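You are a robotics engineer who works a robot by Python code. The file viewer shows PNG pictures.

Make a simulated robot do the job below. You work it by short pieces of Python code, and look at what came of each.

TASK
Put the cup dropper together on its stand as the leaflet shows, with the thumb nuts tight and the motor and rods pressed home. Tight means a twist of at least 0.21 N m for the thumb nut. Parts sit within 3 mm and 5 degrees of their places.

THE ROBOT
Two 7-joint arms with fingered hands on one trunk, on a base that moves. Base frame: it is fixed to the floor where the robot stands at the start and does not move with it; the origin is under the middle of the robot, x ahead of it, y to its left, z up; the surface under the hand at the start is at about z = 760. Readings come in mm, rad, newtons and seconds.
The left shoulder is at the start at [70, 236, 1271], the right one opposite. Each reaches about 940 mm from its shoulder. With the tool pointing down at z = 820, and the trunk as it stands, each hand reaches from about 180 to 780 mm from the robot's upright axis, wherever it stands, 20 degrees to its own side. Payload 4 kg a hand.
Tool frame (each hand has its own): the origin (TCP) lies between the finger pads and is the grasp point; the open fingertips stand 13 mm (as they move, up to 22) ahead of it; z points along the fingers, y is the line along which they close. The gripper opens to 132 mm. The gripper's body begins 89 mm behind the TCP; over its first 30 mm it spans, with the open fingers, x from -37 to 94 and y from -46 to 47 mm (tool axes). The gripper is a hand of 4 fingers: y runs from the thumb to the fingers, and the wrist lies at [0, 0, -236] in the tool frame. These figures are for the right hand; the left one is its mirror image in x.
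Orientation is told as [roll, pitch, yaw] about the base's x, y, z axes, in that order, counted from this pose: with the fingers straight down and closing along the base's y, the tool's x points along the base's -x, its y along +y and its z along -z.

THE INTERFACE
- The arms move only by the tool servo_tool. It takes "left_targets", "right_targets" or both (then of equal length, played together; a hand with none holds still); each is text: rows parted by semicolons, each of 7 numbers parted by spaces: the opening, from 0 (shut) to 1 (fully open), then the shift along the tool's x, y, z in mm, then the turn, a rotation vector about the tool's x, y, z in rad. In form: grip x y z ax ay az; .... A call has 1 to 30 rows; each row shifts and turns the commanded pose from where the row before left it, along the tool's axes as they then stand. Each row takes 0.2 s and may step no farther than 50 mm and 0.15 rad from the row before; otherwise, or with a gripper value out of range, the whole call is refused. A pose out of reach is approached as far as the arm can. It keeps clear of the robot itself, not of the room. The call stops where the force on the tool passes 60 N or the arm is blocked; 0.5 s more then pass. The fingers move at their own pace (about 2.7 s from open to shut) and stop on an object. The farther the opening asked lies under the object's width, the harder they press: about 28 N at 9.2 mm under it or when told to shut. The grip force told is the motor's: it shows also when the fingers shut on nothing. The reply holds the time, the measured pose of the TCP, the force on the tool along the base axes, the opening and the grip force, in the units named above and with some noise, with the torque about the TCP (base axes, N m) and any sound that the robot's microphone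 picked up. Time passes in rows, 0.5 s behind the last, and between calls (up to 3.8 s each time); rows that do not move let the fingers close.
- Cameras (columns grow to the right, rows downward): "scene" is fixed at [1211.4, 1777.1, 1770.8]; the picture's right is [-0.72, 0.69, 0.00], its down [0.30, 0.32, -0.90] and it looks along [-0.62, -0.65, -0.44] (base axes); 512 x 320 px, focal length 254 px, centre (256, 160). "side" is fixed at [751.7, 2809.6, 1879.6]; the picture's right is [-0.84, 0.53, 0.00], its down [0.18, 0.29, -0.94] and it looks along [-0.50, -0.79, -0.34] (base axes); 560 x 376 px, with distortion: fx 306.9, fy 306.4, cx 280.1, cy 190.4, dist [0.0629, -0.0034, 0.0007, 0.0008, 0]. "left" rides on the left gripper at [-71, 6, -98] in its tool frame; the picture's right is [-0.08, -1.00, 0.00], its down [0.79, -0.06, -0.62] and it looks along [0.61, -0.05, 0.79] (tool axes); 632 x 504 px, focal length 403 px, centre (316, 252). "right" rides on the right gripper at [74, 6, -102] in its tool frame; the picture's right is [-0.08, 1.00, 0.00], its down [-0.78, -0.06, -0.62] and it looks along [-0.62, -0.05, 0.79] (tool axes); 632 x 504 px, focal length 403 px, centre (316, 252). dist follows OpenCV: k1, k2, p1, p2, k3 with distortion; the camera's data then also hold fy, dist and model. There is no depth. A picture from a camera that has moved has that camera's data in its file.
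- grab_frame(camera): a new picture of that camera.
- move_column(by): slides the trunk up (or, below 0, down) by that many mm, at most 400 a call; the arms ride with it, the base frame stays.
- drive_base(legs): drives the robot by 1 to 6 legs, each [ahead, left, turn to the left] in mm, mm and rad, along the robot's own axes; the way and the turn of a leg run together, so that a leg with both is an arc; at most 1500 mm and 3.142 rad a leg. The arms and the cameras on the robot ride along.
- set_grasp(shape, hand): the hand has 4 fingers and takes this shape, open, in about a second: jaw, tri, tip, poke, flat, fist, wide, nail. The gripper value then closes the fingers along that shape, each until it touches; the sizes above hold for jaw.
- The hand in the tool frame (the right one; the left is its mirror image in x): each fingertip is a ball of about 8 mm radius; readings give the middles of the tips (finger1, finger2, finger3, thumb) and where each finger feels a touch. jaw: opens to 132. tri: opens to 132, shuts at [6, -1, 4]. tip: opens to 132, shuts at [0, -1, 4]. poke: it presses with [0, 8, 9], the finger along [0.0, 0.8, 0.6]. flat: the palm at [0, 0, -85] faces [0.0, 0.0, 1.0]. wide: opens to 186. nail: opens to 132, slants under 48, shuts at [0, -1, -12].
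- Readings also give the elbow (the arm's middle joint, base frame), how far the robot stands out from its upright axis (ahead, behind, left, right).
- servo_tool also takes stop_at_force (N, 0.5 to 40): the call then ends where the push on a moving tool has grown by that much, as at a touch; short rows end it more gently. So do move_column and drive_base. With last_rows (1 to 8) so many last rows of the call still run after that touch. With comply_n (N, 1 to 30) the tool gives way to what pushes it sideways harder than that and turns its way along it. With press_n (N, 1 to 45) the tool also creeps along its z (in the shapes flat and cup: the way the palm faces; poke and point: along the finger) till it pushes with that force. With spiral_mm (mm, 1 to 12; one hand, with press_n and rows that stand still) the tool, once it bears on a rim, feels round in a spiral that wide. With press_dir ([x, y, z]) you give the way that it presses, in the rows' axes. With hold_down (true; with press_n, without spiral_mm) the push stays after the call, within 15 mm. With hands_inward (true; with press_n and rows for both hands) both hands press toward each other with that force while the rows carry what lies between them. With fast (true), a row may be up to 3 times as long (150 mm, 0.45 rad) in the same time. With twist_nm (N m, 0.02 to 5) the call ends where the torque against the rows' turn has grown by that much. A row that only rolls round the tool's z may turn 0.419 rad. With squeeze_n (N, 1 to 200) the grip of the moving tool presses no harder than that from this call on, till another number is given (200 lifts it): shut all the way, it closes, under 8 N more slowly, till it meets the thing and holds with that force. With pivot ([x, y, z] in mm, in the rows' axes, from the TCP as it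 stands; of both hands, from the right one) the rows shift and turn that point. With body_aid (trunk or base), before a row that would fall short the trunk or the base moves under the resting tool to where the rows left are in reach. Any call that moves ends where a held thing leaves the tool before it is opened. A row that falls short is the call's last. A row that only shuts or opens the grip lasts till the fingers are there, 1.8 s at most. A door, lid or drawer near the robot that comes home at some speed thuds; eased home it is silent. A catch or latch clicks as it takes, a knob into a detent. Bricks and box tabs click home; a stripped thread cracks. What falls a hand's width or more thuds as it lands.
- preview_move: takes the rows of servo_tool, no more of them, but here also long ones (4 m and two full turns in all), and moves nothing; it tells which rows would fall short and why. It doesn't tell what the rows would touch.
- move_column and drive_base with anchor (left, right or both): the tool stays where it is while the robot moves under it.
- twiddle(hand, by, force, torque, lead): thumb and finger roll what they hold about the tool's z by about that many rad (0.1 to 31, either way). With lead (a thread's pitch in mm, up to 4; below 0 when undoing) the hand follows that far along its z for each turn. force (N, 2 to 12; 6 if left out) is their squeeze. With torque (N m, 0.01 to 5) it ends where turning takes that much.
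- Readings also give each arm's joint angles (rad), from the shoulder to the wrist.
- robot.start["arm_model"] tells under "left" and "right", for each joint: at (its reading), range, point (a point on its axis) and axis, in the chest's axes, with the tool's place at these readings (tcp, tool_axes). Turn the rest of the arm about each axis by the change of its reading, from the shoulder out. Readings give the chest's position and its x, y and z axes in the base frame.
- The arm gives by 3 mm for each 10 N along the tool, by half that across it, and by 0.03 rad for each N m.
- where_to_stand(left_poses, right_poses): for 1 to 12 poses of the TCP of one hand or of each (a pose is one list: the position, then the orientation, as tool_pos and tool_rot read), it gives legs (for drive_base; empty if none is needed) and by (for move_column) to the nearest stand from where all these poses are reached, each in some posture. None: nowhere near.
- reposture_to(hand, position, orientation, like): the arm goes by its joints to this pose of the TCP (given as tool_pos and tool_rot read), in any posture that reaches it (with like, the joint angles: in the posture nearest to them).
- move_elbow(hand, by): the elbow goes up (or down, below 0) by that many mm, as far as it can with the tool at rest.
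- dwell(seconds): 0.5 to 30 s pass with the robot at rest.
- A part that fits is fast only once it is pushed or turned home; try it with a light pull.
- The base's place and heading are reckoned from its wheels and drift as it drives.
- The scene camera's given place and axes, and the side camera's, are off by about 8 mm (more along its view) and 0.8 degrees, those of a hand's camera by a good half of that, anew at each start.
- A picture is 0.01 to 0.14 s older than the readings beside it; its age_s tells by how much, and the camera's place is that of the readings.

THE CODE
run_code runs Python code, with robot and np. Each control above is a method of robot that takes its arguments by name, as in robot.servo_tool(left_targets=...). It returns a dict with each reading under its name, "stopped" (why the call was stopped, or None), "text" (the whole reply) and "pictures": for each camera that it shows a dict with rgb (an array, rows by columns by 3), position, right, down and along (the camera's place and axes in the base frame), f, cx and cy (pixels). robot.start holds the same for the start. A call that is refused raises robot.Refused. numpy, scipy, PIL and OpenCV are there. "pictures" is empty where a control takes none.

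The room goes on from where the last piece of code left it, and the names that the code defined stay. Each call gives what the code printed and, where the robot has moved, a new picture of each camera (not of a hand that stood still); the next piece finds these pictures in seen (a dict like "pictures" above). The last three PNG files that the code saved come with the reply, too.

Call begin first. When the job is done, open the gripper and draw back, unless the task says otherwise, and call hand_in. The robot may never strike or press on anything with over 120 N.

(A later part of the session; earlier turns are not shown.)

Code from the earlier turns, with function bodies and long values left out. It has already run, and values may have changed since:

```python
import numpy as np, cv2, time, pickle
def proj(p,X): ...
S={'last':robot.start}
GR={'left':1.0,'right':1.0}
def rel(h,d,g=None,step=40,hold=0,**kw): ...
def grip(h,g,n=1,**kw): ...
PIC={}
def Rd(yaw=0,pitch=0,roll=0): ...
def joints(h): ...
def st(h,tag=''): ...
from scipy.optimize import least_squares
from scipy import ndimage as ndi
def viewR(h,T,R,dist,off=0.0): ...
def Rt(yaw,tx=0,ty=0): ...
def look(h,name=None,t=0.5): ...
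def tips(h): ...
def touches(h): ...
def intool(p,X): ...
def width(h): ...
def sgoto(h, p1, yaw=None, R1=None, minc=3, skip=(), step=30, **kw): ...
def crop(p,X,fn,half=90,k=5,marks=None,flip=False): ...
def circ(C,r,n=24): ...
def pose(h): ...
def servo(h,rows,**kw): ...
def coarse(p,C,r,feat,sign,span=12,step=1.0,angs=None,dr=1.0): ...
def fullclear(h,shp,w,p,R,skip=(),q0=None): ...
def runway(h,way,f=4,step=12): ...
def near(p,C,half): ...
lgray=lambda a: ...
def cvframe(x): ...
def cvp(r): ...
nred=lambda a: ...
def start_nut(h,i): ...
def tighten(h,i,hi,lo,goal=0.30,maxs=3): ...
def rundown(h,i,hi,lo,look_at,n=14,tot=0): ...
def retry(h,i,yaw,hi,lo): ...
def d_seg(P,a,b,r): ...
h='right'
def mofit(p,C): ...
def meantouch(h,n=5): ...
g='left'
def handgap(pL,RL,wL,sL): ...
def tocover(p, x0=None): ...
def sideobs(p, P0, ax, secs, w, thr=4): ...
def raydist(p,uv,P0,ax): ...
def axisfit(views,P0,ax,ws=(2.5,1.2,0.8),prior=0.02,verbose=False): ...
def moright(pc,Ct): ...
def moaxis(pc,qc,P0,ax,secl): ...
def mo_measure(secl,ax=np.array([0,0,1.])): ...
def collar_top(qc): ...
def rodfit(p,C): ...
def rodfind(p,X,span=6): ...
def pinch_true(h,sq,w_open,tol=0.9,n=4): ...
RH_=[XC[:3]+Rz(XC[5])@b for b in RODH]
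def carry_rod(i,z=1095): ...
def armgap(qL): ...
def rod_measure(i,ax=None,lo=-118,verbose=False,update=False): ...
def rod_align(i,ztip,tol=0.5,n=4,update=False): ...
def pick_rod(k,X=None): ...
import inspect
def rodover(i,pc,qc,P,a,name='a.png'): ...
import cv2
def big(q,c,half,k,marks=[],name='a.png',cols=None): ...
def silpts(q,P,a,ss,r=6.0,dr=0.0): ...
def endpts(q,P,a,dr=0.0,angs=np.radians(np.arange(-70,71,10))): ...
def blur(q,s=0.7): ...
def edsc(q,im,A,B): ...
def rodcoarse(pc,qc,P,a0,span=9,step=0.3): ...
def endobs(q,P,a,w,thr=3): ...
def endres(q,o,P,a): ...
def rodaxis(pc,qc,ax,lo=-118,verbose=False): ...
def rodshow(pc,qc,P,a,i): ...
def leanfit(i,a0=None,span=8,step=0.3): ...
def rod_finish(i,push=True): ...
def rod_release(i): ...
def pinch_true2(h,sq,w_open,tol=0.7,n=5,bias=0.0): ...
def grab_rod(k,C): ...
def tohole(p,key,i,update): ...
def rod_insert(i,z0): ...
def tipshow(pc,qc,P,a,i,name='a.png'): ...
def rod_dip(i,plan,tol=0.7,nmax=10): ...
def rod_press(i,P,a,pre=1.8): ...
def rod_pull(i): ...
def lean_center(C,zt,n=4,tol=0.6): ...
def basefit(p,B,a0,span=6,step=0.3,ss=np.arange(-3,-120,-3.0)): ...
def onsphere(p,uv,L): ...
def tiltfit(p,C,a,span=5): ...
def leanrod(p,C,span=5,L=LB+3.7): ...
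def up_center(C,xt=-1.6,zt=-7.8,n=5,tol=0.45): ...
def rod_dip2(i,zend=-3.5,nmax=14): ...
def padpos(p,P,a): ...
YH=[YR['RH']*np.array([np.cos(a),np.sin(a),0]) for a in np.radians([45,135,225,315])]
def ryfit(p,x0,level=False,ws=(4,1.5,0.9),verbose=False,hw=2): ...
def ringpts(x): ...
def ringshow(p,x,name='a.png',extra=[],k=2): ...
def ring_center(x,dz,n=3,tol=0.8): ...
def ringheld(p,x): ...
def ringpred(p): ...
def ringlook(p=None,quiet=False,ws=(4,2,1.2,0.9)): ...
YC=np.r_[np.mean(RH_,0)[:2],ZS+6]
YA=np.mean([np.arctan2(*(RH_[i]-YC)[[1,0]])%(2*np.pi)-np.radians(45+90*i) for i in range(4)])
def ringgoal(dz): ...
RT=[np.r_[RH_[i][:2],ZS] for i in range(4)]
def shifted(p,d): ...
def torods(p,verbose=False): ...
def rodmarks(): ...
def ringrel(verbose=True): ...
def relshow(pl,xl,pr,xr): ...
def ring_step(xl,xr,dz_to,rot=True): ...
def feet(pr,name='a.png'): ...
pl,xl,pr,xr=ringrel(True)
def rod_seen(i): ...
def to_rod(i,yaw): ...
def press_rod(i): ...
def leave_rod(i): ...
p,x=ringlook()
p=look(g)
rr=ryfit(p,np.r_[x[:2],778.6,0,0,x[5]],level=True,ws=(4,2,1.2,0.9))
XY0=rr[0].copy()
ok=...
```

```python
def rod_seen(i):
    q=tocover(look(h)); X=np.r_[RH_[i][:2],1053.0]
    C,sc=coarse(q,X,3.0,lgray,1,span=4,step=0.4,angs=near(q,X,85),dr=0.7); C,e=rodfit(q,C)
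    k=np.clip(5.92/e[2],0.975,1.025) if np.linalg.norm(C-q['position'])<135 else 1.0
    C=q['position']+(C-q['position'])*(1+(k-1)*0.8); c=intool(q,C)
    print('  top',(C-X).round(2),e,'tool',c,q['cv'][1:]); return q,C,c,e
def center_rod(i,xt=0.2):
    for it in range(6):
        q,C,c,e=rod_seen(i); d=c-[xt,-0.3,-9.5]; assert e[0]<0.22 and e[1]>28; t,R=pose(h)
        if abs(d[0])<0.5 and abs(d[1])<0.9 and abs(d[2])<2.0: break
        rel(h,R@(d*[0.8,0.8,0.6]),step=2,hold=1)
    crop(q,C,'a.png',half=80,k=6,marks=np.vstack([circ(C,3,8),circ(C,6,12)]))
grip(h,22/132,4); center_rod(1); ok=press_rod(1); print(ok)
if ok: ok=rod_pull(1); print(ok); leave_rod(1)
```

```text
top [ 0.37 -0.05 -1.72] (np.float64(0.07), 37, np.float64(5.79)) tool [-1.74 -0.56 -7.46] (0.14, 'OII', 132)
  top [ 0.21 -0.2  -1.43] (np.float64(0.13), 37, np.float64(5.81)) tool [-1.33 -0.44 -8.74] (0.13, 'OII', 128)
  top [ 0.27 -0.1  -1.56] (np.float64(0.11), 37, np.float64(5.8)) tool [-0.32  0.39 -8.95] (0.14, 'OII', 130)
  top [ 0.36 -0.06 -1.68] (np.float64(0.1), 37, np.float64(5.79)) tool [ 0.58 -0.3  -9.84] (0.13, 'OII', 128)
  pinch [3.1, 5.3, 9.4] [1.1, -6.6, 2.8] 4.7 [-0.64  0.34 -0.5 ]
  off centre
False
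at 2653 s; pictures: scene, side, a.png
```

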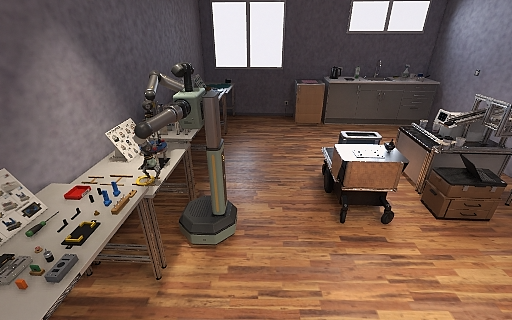

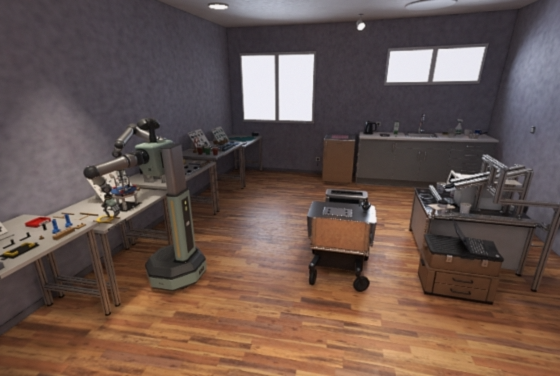

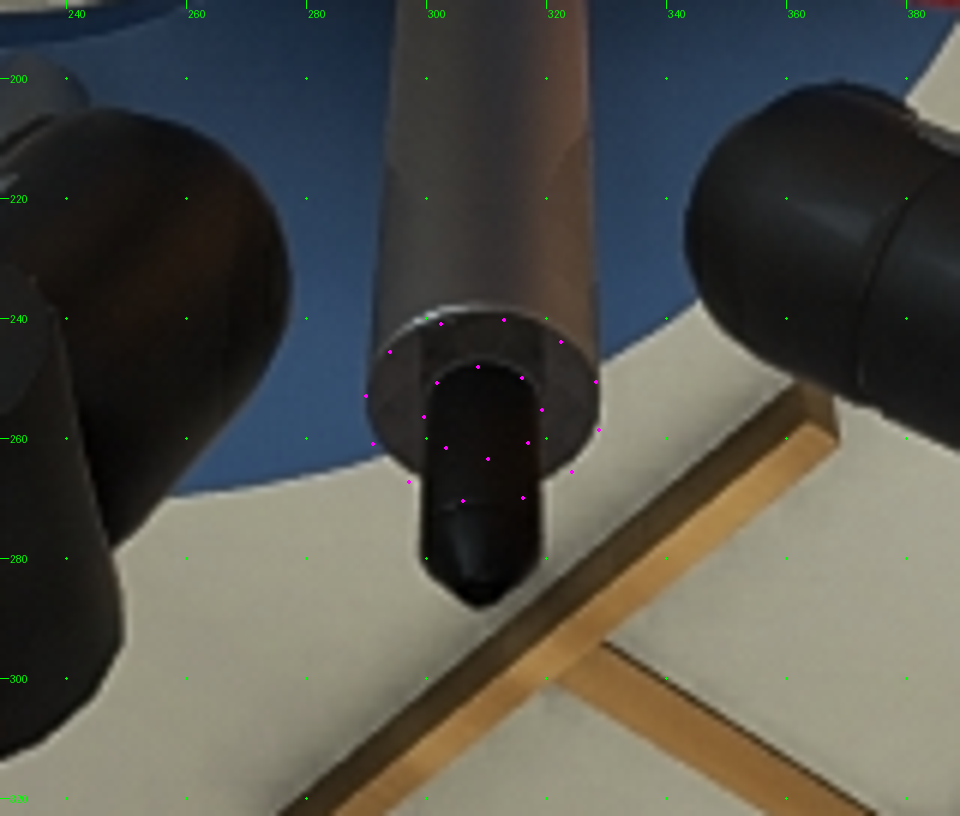

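```python
grip(h,22/132,4); print(touches(h))
def center_rod(i,xt=0.2,tol=0.35):
    for it in range(8):
        q,C,c,e=rod_seen(i); d=c-[xt,-0.3,-9.5]; assert e[0]<0.22 and e[1]>28; t,R=pose(h)
        if abs(d[0])<tol and abs(d[1])<0.9 and abs(d[2])<2.0: break
        rel(h,R@(d*[0.8,0.8,0.5]),step=2,hold=1)
    crop(q,C,'a.png',half=80,k=6,marks=np.vstack([circ(C,3,8),circ(C,6,12)]))
center_rod(1,-0.6); ok=press_rod(1); print(ok)
if ok: ok=rod_pull(1); print(ok); leave_rod(1)
else: grip(h,22/132,4)
```

```text
None
  top [ 0.26 -0.1  -1.68] (np.float64(0.11), 37, np.float64(5.79)) tool [ 0.94 -0.09 -9.58] (0.12, 'OII', 126)
  top [ 0.24 -0.12 -1.67] (np.float64(0.1), 37, np.float64(5.79)) tool [  0.04  -1.08 -10.25] (0.14, 'OII', 125)
  top [ 0.26 -0.13 -1.69] (np.float64(0.07), 37, np.float64(5.79)) tool [-0.53 -0.99 -8.92] (0.14, 'OII', 130)
  pinch [1.1, 4.0, 5.8] [-0.3, -8.4, 2.8] 6.3 [-1.09  1.18  1.  ]
   0 [-0.02  1.13  1.8 ] 6.3 None
   1 [ 0.08 -0.21  1.5 ] 6.3 None
   2 [-1.07  0.61  2.4 ] 6.3 None
  [msg] heard: snap
   3 [-0.17  1.55  3.6 ] 6.2 None
True
  pull [-0.06  2.69 -3.4 ] 5 [None, [1.2, 3.5, 5.8], None, [0.3, -7.6, 3.0]] 6.0
True
at 2676 s; pictures: scene, right, side, a.png
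```

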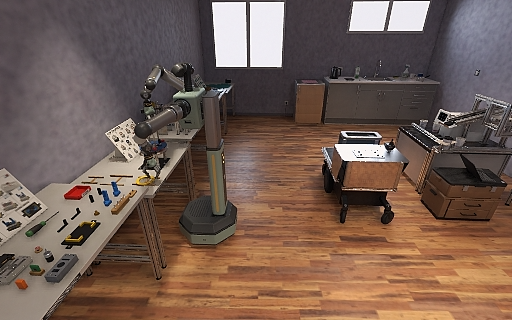

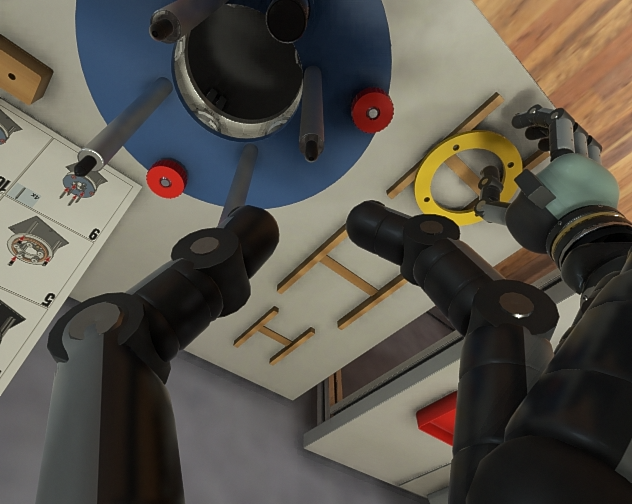

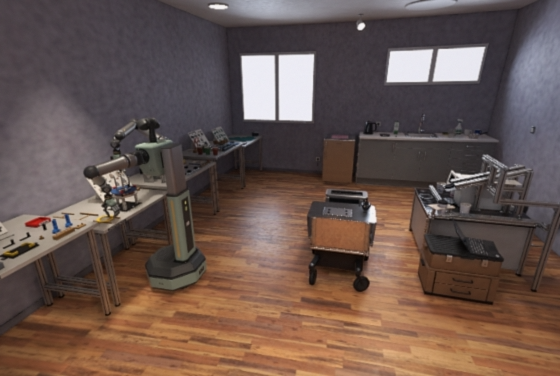

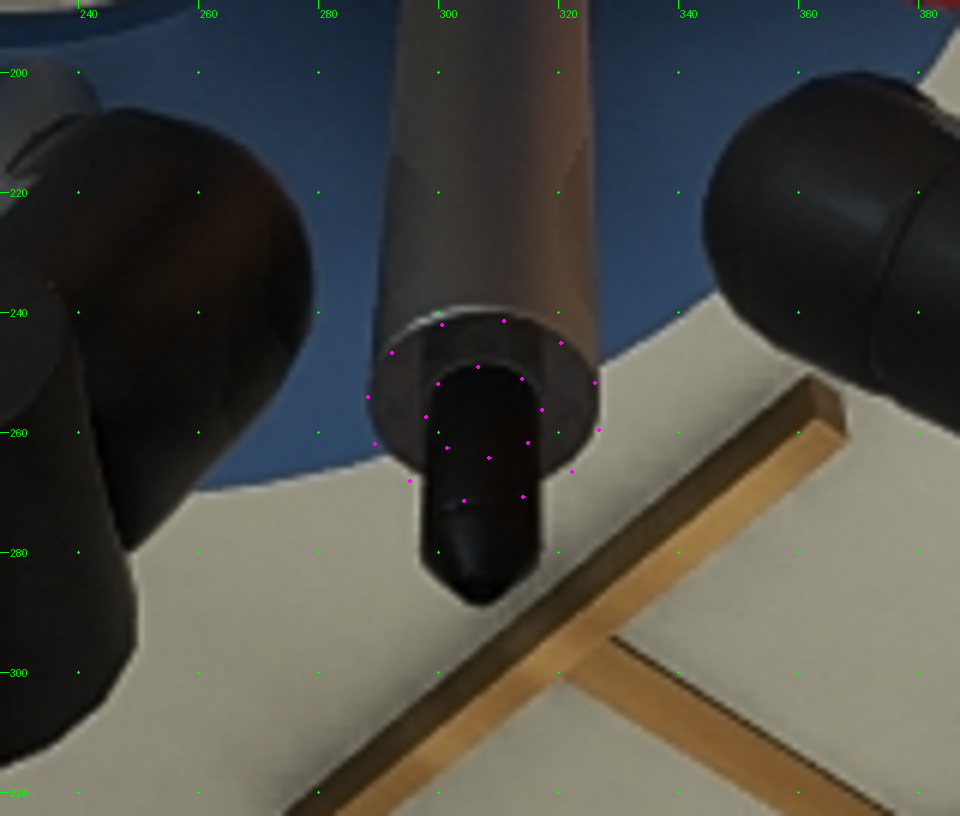

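```python
def to_rod(i,yaw,xt=-0.5):
    t,R=pose(h)
    if t[2]<1115: raise RuntimeError('low')
    sgoto(h,[*RH_[i][:2],1125],yaw,step=20); sgoto(h,[*RH_[i][:2],1088],yaw,step=10)
    q,C,c,e=rod_seen(i); assert e[0]<0.22 and e[1]>28; t,R=pose(h)
    rel(h,R@[c[0]-xt,c[1]+0.3,0],step=2,hold=1); r=rel(h,[0,0,-(c[2]+10.3)],step=4,stop_at_force=2); assert not r['stopped']
    center_rod(i,xt)
to_rod(0,30); ok=press_rod(0); print(ok)
if ok: print(rod_pull(0)); leave_rod(0)
else: grip(h,22/132,4)
```

```text
top [-0.29  0.25  0.  ] (np.float64(0.07), 37, np.float64(5.85)) tool [-2.81  1.6  38.09] (0.18, 'OI', 143)
  top [-0.25  0.23 -0.13] (np.float64(0.08), 37, np.float64(5.91)) tool [  1.51   0.02 -10.75] (0.21, 'OI', 152)
  top [-3.23 -0.93 -0.51] (np.float64(0.15), 34, np.float64(5.88)) tool [  3.6   -0.21 -10.06] (0.21, 'OI', 153)
  top [-0.32  0.28 -0.13] (np.float64(0.1), 37, np.float64(5.91)) tool [-3.63 -0.87 -9.97] (0.23, 'OI', 159)
  top [-0.36  0.22  0.  ] (np.float64(0.09), 37, np.float64(5.92)) tool [-0.21 -1.05 -9.98] (0.22, 'OI', 157)
  pinch [-0.4, 5.9, 3.5] [-0.2, -4.7, 2.1] 8.1 [ 0.7   0.16 -1.  ]
   0 [-0.22  0.35  0.8 ] 8.2 None
   1 [-0.07 -0.21  2.3 ] 8.2 None
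   2 [0.35 0.08 1.5 ] 8.2 None
  [msg] heard: snap
   3 [2.25 0.47 4.2 ] 8.6 None
True
  pull [-0.28 -0.29 -4.9 ] 4 [None, [-0.5, 5.7, 2.0], None, [-0.1, -6.9, 2.1]] 7.4
True
at 2705 s; pictures: scene, right, side, a.png
```

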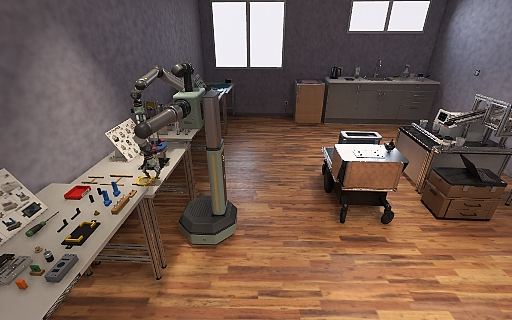

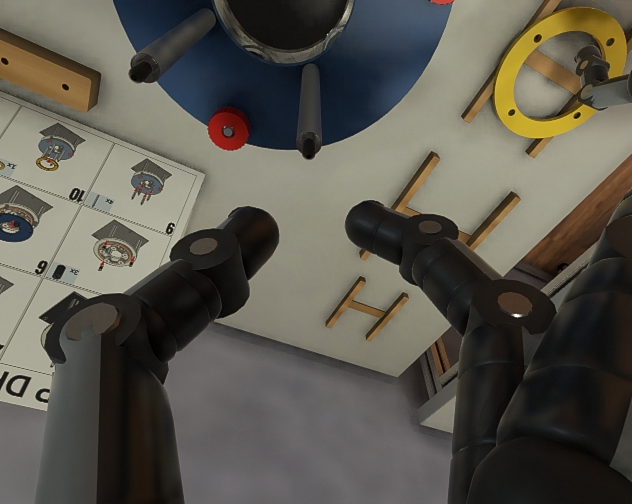

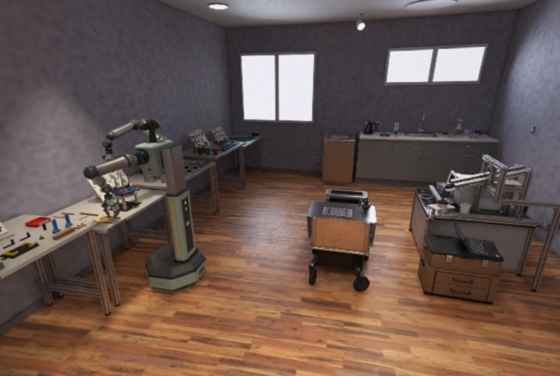

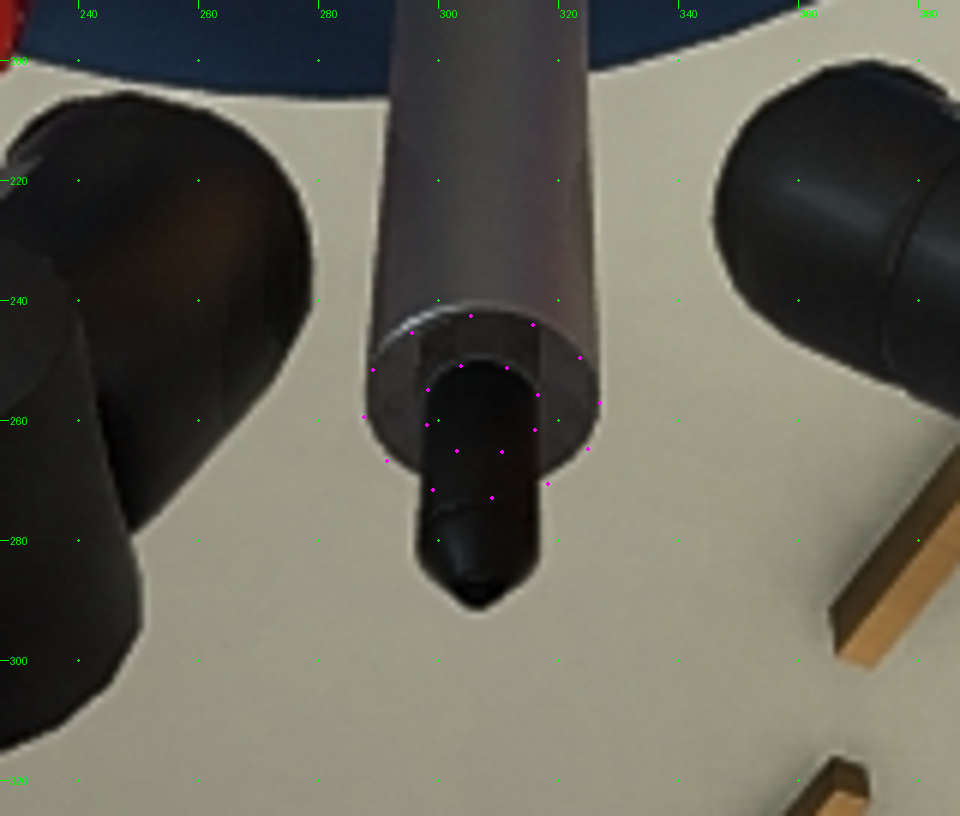

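```python
Rv=Rt(160,0,-22); Tv=viewR(h,[522,212,1050],Rv,265); print(Tv,fullclear(h,'tip',132,Tv,Rv))
sgoto(h,[600,170,1140],R1=Rd(np.radians(100)),step=20); sgoto(h,Tv,R1=Rv,step=20); grip(h,1.0,8); st(h); print(joints(h))
pr=torods(look(h),True); big(pr,proj(pr,YC-[0,0,30]),(125,125),4,[proj(pr,rodmarks())],'b.png'); PIC['rodsR2']=pr
p,x=ring_center(XY0,12,n=1,tol=1.2); p,x=ring_center(x,0,n=3,tol=0.8); st(g)
```

```text
[ 635.9   165.37 1116.27] ((87.5, 'prod3'), (273.8, 'prod3'), np.float64(0.0), np.float64(0.36))
 r t 2713.7 p [ 636.3  164.3 1115.4] rpy(deg) [ -0.2 -21.9 159.9] F [ 0.2 -0.6  0.2] M [ 0.02 -0.01  0.  ] w 132.1 ff 0.1 stop None
[ 2.29  0.03 -2.37  1.46 -0.67  1.15 -1.19]
    cover shift [ 0.1  -1.16 -1.47] (0.22, 'OOII', 188) rods [ 0.17 -0.27  0.  ] [(37, -0.12), (21, -0.01), (61, 0.0), (79, 0.0)]
   C [487.68 507.93 778.85] tilt [ 0. -0.] ang 23.03  (0.13, 'OOIIhhh', 317) in tool [ -5.13 -59.05  29.21]
   C [487.99 507.94 778.19] tilt [ 0. -0.] ang 23.06  (0.13, 'OOIIhhhh', 329) in tool [ -0.42 -57.28  12.9 ]
   C [487.93 507.9  778.13] tilt [ 0. -0.] ang 23.06  (0.13, 'OOIIhhhh', 328) in tool [ -0.38 -57.22  12.97]
   C [487.48 507.92 778.04] tilt [-0. -0.] ang 23.08  (0.13, 'OOIIhhh', 285) in tool [  0.05 -56.15   0.59]
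 l t 2719.6 p [431.6 503.  778.7] rpy(deg) [ 0.1  0.1 95.1] F [0.1 0.5 0. ] M [0.01 0.01 0.01] w 42.5 ff 0.1 stop None
at 2720 s; pictures: scene, right, left, side, b.png
```

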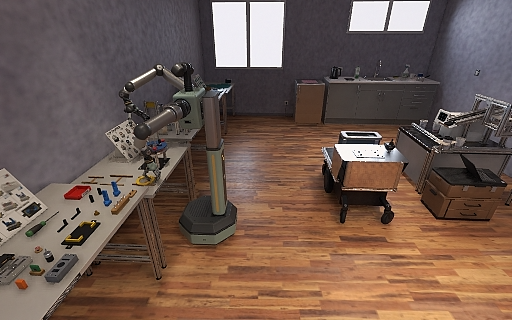

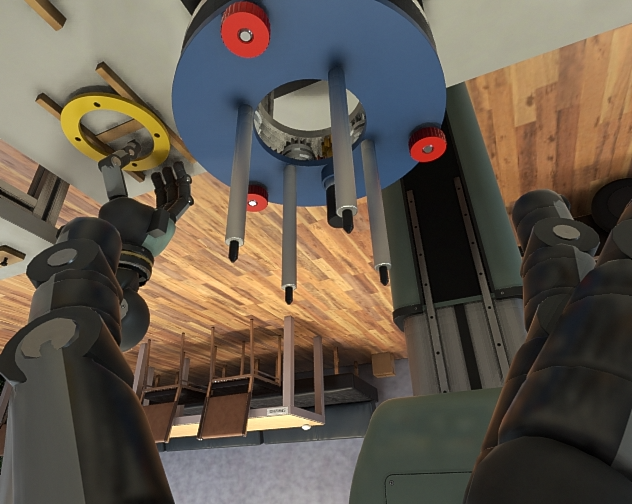

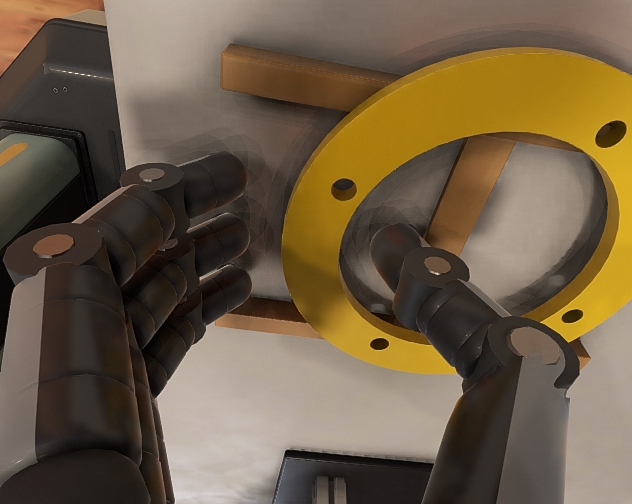

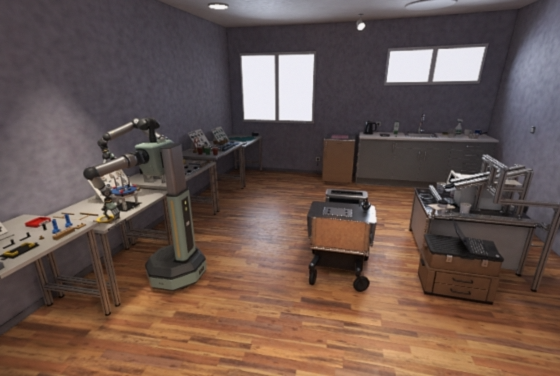

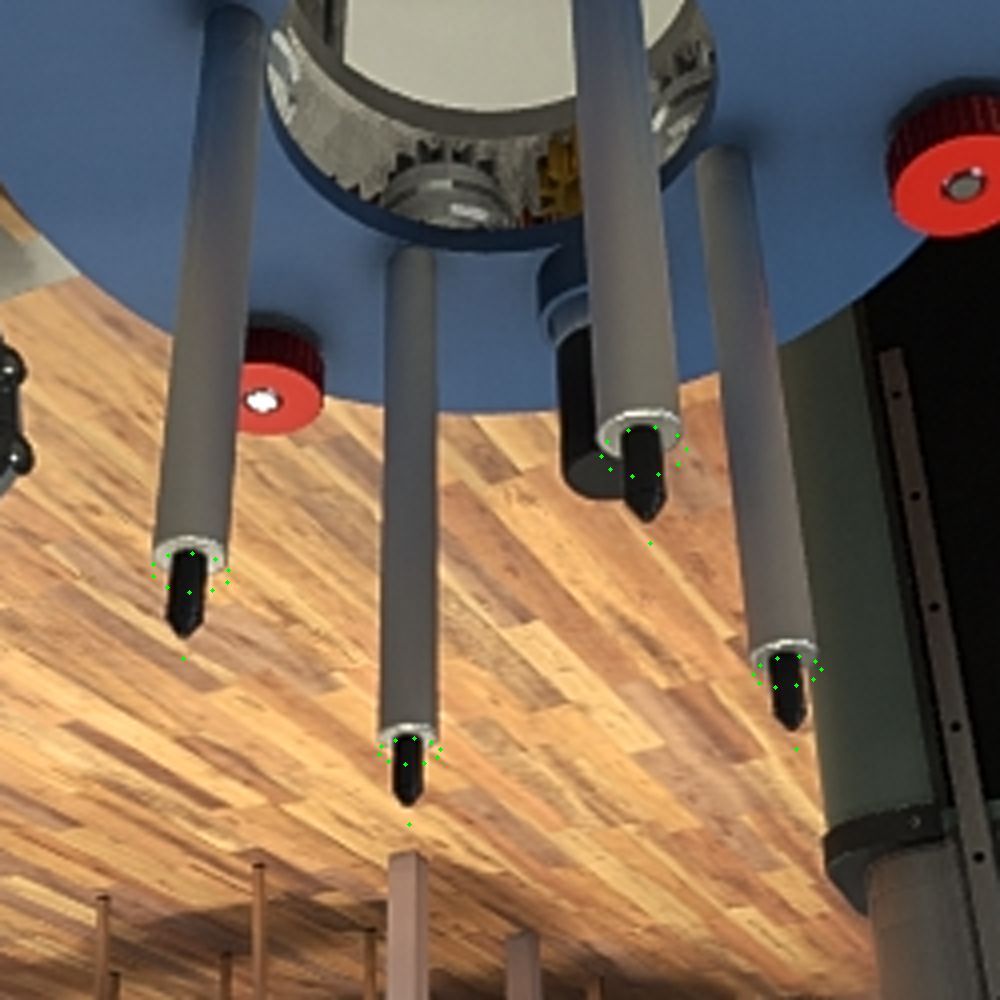

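```python
def chroma_off(p):
    ycc=cv2.cvtColor(np.ascontiguousarray(p['rgb']).astype(np.float32)/255,cv2.COLOR_RGB2YCrCb)
    gm=lambda a,s:(ndi.gaussian_filter(a,s,order=(0,1)),ndi.gaussian_filter(a,s,order=(1,0)))
    gy=np.hypot(*gm(ycc[...,0],1.2)); gc=np.sqrt(sum(v**2 for c in (1,2) for v in gm(ycc[...,c],1.2)))
    m=ndi.binary_dilation((gc>0.02)&(gy>0.015),iterations=4)
    from scipy.optimize import minimize
    f=lambda d:-(ndi.shift(gc,d[::-1],order=3,mode='nearest')*gy)[m].sum()/(gc*gy)[m].sum()
    s=minimize(f,[0.,0.],method='Nelder-Mead',options=dict(xatol=0.02,fatol=1e-5,initial_simplex=[[0,0],[0.5,0],[0,0.5]])); return s.x.round(2),int(m.sum())
for nm,q in (('R',PIC['rodsR2']),('R',PIC['rodsR']),('R',PIC['r1e']),('L',p),('L',pl)): print(nm,chroma_off(q))
```

```text
R (array([-0.03, -0.01]), 43167)
R (array([-0.05, -0.1 ]), 32202)
R (array([-0.23,  0.26]), 10187)
L (array([-0.02,  0.  ]), 28569)
L (array([-0.06,  0.05]), 39862)
at 2720 s; pictures: none, as the robot has not moved
```

```python
grip(g,0.0,5,squeeze_n=25); print(touches(g),width(g))
p=look(g); rr=ryfit(p,x,ws=(4,2,1.0)); print(cvp(rr),intool(p,rr[0][:3])); ringheld(p,rr[0])
r=rel(g,[0,0,8],step=2,hold=2); p,x=ringlook(); assert np.abs(x[3:5]).max()<np.radians(3)
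t,R=pose(g)
r=runway(g,[(t+[0,0,40],R),(np.array([520,500,930.]),R),(np.array([520,470,1115.]),Rd(np.radians(85)))],f=None,step=14); p,x=ringlook()
Tg,Rgg=ringgoal(50); print(handgap(Tg,Rgg,14,'jaw')); r=runway(g,[(Tg,Rgg)],f=None,step=14); pl,xl,pr,xr=ringrel(True)
r=ring_step(xl,xl,30); pl,xl,pr,xr=ringrel(True); relshow(pl,xl,pr,xr)
```

```text
[[-22.2, 5.3, 5.1], [0.5, 7.5, 4.2], [21.2, 4.5, 3.6], [-1.3, -11.8, 2.2]] 15.5
C [488.42 508.04 779.5 ] tilt [-0.39 -1.3 ] ang 23.08  (0.15, 'OOIIhhh', 265) [  0.03 -57.09  -1.  ]
   C [488.27 508.28 787.76] tilt [-0.43 -1.29] ang 23.08  (0.16, 'OOIIhhh', 271) in tool [  0.05 -57.08  -0.96] w 15.4
 l t 2730.3 p [ 519.8  470.2 1115.7] rpy(deg) [-0.1 -0.1 85.3] F [ 0.   0.  -0.3] M [0.03 0.06 0.01] w 13.9 ff 25.1 stop None
   C [ 578.65  465.4  1114.68] tilt [1.1 0.8] ang 12.99  (0.09, 'OOIIh', 150) in tool [ -0.53 -58.14   0.76] w 14.0
118.37422869850352
 l t 2735.0 p [ 466.8  229.9 1109. ] rpy(deg) [ 1.4 -0.3 71.3] F [-0.2  0.6 -0.8] M [0.01 0.04 0.03] w 14.3 ff 25.5 stop None
    cover shift [-1.16 -1.09  0.69] (0.14, 'OII', 119) rods [0.52 0.06 0.  ] [(25, 0.11), (73, 0.01), (40, -0.09), (85, -0.09)]
    cover shift [-0.27 -1.57 -1.28] (0.21, 'OOII', 183) rods [ 0.16 -0.15  0.  ] [(46, 0.01), (34, 0.01), (75, -0.09), (81, 0.11)]
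   L off [-1.3  -1.37 49.87] tilt [2.13 0.7 ] ang -0.30 14.3
   R off [ 0.95 -0.4  50.46] tilt [ 2.28 -0.33] ang -0.30 (0.22, 'OOII', 64)
    cover shift [-0.73 -1.33  0.45] (0.13, 'OII', 121) rods [0.17 0.06 0.  ] [(17, 0.02), (56, -0.0), (17, -0.1), (85, 0.01)]
    cover shift [-0.27 -1.51 -1.29] (0.21, 'OOII', 185) rods [ 0.14 -0.14  0.  ] [(40, -0.02), (24, -0.11), (53, -0.1), (79, 0.09)]
   L off [-0.73  0.01 30.16] tilt [-0.38  0.17] ang 0.08 14.3
   R off [ 2.48 -0.84 31.79] tilt [ 0.89 -1.08] ang 2.36 (0.19, 'OOIIh', 84)
at 2741 s; pictures: scene, left, side, a.png, b.png
```

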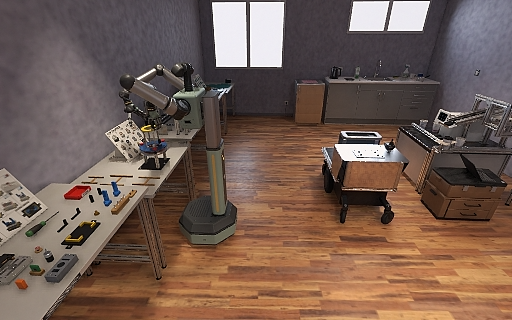

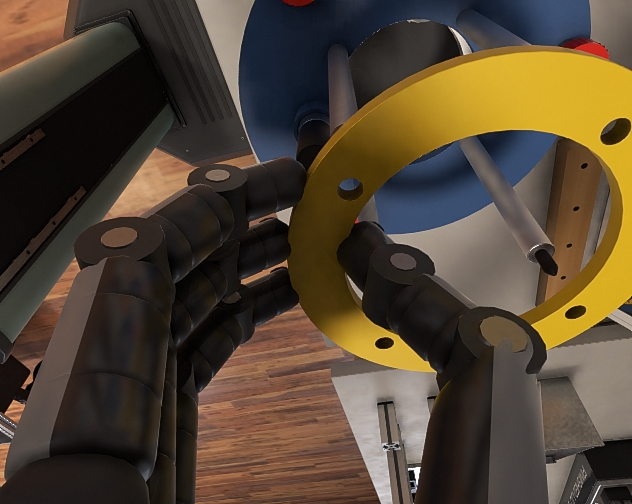

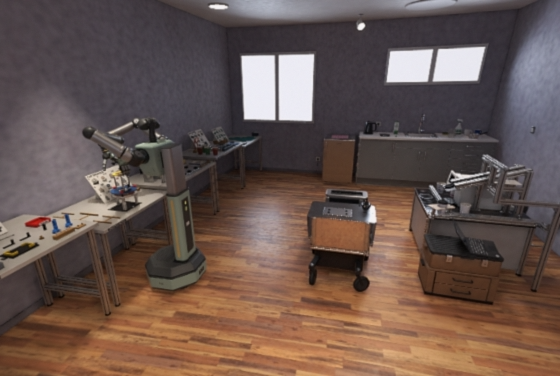

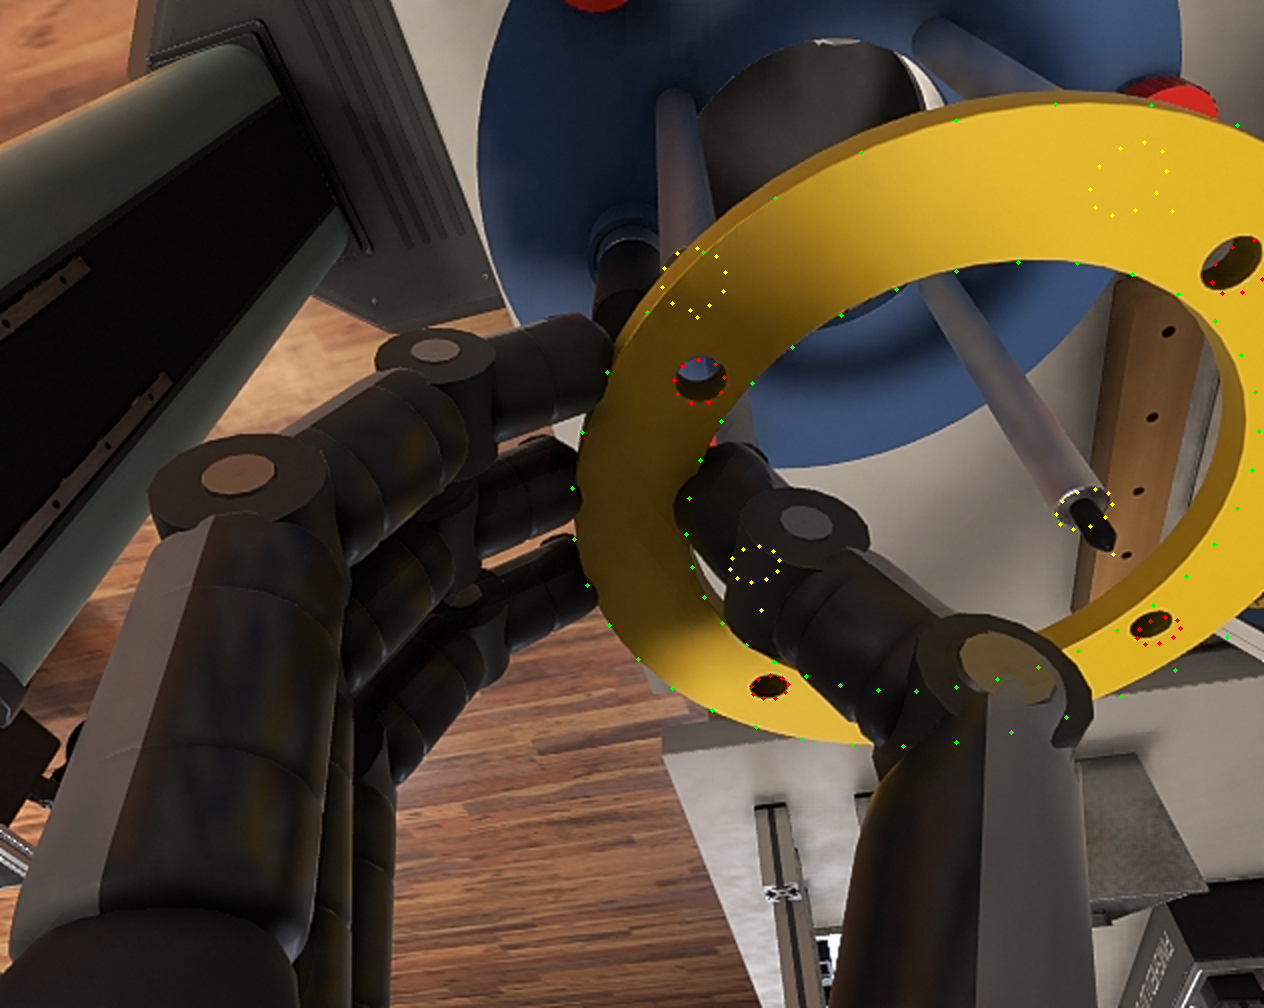

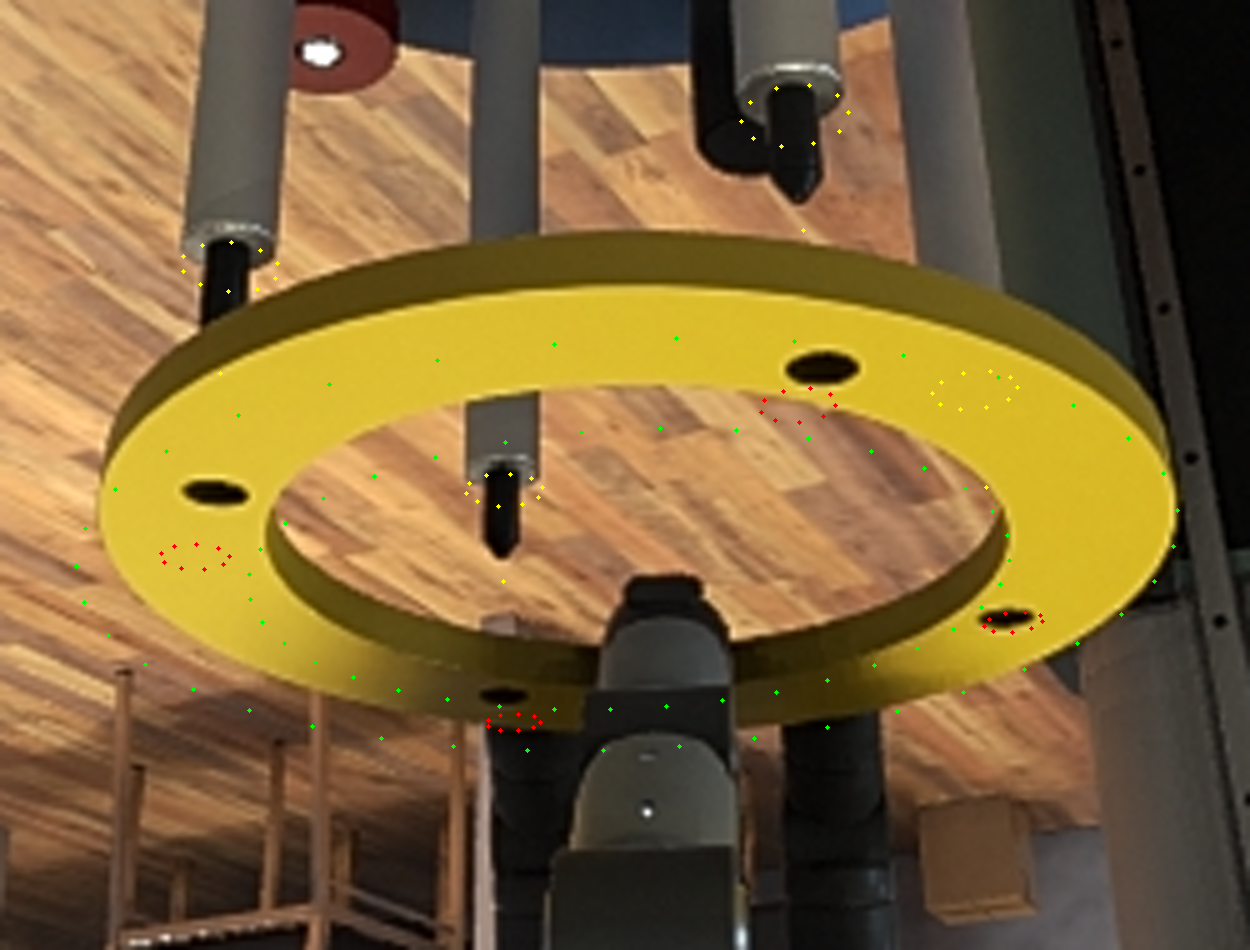

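```python
def ymask(im): return (im[...,2]<0.5*im[...,1])&(im[...,1]>0.62*im[...,0])&(im[...,1]>30)
yel2=lambda a:a[...,1]-1.25*a[...,2]
src=inspect.getsource(ryfit).replace("isy=(yel(im)>70)&(im[...,1]>0.68*im[...,0])","isy=ymask(im)").replace("edgepts(p,c,r,yel,sg","edgepts(p,c,r,yel2,sg").replace("def ryfit","def ryfit_"); exec(src)
src=inspect.getsource(torods).replace("(yel(im)>70)&(im[...,1]>0.68*im[...,0])","ymask(im)"); exec(src)
def holeblobs(p):
    im=p['rgb'].astype(float); m=ymask(im); f=ndi.gaussian_filter(yel2(im),0.5); bg=ndi.grey_closing(f,size=(41,41)); out=[]
    mm=(f<0.5*bg)&(bg>25); lab,n=ndi.label(mm)
    for i,sl in enumerate(ndi.find_objects(lab)):
        k=lab==i+1; A=k.sum()
        if 12<A<900:
            ring=ndi.binary_dilation(k,iterations=4)&~ndi.binary_dilation(k,iterations=2)
            if m[ring].mean()>0.9: vv,uu=np.nonzero(k); out.append((uu.mean()+0.5,vv.mean()+0.5))
    return np.array(out).reshape(-1,2)
def ryfit(p,x0,level=False,ws=(4,1.5,0.9),verbose=False,hw=2):
    x=np.array(x0,float); B=holeblobs(p); C,Rm=cvframe(x); uv=proj(p,np.array([C+Rm@Hh for Hh in YH])); pairs=[]
    for k in range(4):
        if len(B):
            j=np.linalg.norm(B-uv[k],axis=1).argmin()
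            if np.linalg.norm(B[j]-uv[k])<20: pairs.append((k,B[j]))
    if len(pairs)>=3:
        def f(y):
            C,Rm=cvframe(y); return np.r_[np.concatenate([np.ravel(proj(p,C+Rm@YH[k]))-b for k,b in pairs]),(y-x)*[0.05,0.05,0.05,*(2*[3000 if level else 3]),3]]
        x=least_squares(f,x,x_scale=[1,1,1,.01,.01,.01]).x; ws=(2,1.4,1.0,0.8)
    return ryfit_(p,x,level,ws,verbose,hw)
print(holeblobs(pl),holeblobs(pr))
pl,xl,pr,xr=ringrel(True); relshow(pl,xl,pr,xr); p,x=ringlook()
```

```text
[[615.7  131.41]
 [350.03 188.49]
 [575.55 312.37]
 [384.34 343.31]] [[352.43 266.91]
 [231.27 291.66]
 [389.31 316.5 ]
 [288.73 332.14]]
    cover shift [-1.07 -1.28  0.23] (0.14, 'OII', 121) rods [0.38 0.05 0.  ] [(13, 0.01), (55, -0.01), (17, -0.21), (85, 0.0)]
    cover shift [-0.31 -1.51 -1.31] (0.21, 'OOII', 188) rods [ 0.2  -0.14  0.  ] [(74, 0.01), (37, -0.1), (52, -0.01), (70, 0.1)]
   L off [-0.7  -1.06 27.76] tilt [-1.19  1.55] ang -0.20 14.3
   R off [-0.26 -0.97 26.87] tilt [-1.02  1.65] ang -0.11 (0.22, 'OOIIhhhh', 325)
   C [ 522.31  212.67 1086.69] tilt [-1.38  1.25] ang -0.58  (0.16, 'OOIIhhh', 297) in tool [ -0.23 -58.06   1.46] w 14.2
at 2742 s; pictures: scene, side, a.png, b.png
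```

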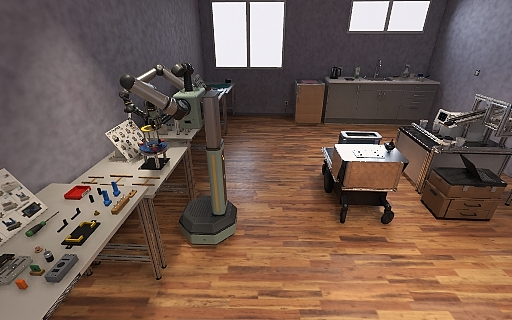

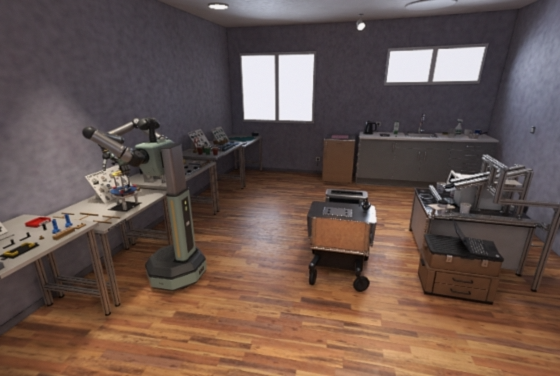

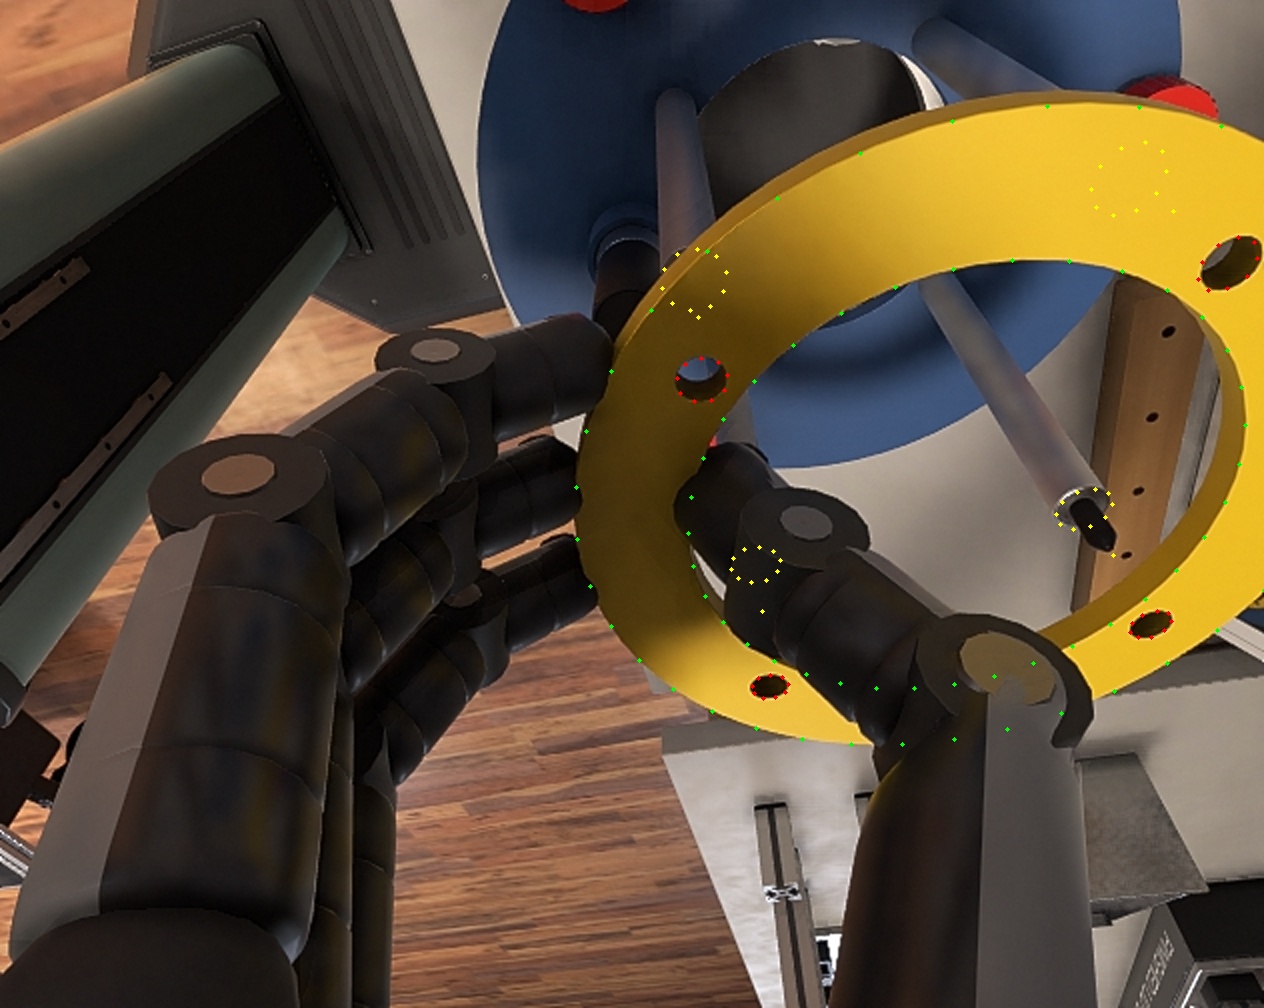

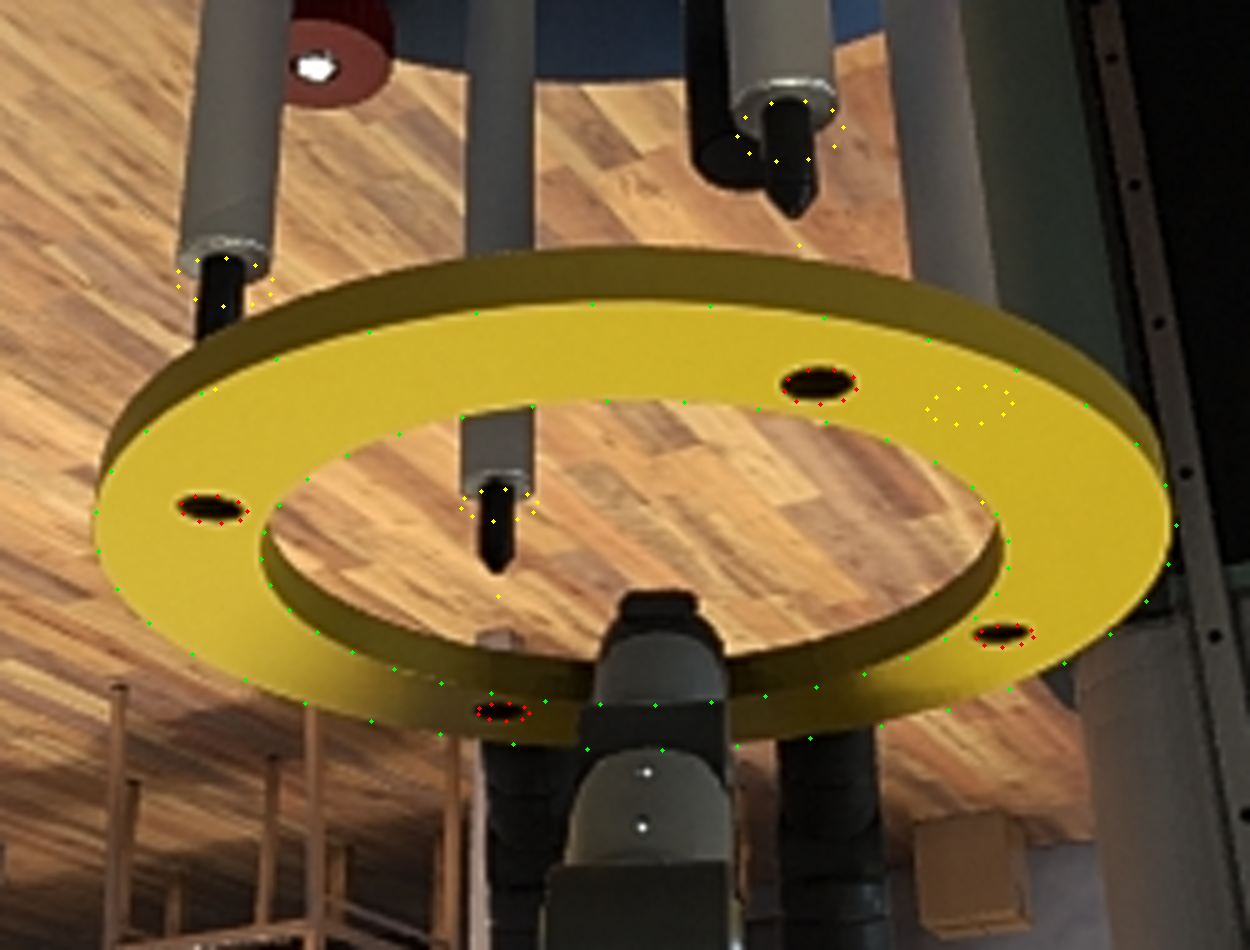

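```python
def ring_err(xl,xr):
    x=(xl+xr)/2; C,Rm=cvframe(x); e=[np.hypot(*((C+Rm@(Hh-[0,0,3]))-RT[k])[:2]) for k,Hh in enumerate(YH)]; return x,np.array(e)
def ring_fine(xl,xr,dz_to):
    x=(xl+xr)/2; t,R=pose(g); rv=-np.array([x[3],x[4],x[5]-YA]); thr=np.radians([0.6,0.6,0.18]); rv[np.abs(rv)<thr]=0
    d=np.r_[(YC-x[:3])[:2]*0.9,dz_to-(x[2]-YC[2])]; d[2]*=abs(d[2])>1.5; k=max(1,int(np.linalg.norm(d)/4)+1)
    return servo(g,[[GR[g],*(R.T@d/k),*(R.T@rv/k)]]*k+[[GR[g],0,0,0,0,0,0]],pivot=list(map(float,S['rg'][0])))
for it in range(8):
    r=ring_fine(xl,xr,21); pl,xl,pr,xr=ringrel(False); x,e=ring_err(xl,xr); print('  hole errors',e.round(2))
    if e.max()<0.33 and np.abs(x[3:5]).max()<np.radians(0.8): break
relshow(pl,xl,pr,xr); st(g)
```

```text
L off [ 0.47  0.63 22.17] tilt [-0.22 -0.29] ang -0.22 14.2
   R off [ 0.58  0.93 20.91] tilt [-0.01 -0.1 ] ang 0.03 (0.22, 'OOIIhhhh', 322)
  hole errors [0.9  1.03 0.99 0.87]
   L off [ 0.71  0.21 21.3 ] tilt [-0.23 -0.26] ang -0.23 14.2
   R off [ 0.65  0.58 19.92] tilt [ 0.03 -0.1 ] ang -0.06 (0.2, 'OOIIhhhh', 323)
  hole errors [0.81 0.93 0.8  0.65]
   L off [ 0.07 -0.34 21.43] tilt [-0.24 -0.25] ang -0.23 14.2
   R off [ 0.07  0.07 20.22] tilt [ 0.15 -0.13] ang -0.23 (0.24, 'OOIIhhhh', 315)
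  hole errors [0.37 0.26 0.06 0.28]
   L off [ 0.06 -0.35 21.49] tilt [-0.25 -0.23] ang -0.23 14.2
   R off [ 0.44 -0.29 20.45] tilt [-0.12 -0.11] ang 0.13 (0.21, 'OOIIhhhh', 303)
  hole errors [0.47 0.45 0.37 0.4 ]
   L off [-0.66  0.14 21.67] tilt [-0.28 -0.23] ang -0.25 14.2
   R off [-0.41  0.27 20.51] tilt [-0.07 -0.06] ang 0.02 (0.2, 'OOIIhhhh', 311)
  hole errors [0.48 0.49 0.64 0.64]
   L off [-0.42 -0.33 21.74] tilt [-0.23 -0.24] ang -0.24 14.2
   R off [-0.29 -0.13 20.49] tilt [-0.09 -0.08] ang -0.05 (0.21, 'OOIIhhhh', 330)
  hole errors [0.44 0.28 0.43 0.55]
   L off [-0.4  -0.32 21.84] tilt [-0.21 -0.23] ang -0.24 14.2
   R off [ 0.07 -0.35 20.75] tilt [-0.12 -0.07] ang -0.01 (0.21, 'OOIIhhhh', 330)
  hole errors [0.46 0.29 0.32 0.48]
   L off [-0.17  0.22 20.93] tilt [-0.24 -0.26] ang -0.22 14.2
   R off [-0.28  0.63 19.49] tilt [ 0.08 -0.06] ang -0.11 (0.24, 'OOIIhhhh', 328)
  hole errors [0.31 0.51 0.63 0.48]
 l t 2754.4 p [ 467.5  231.6 1080.3] rpy(deg) [-1.   0.  71.2] F [-0.3  0.7 -0.1] M [0.03 0.04 0.01] w 14.2 ff 24.8 stop None
at 2754 s; pictures: scene, left, side, a.png, b.png
```

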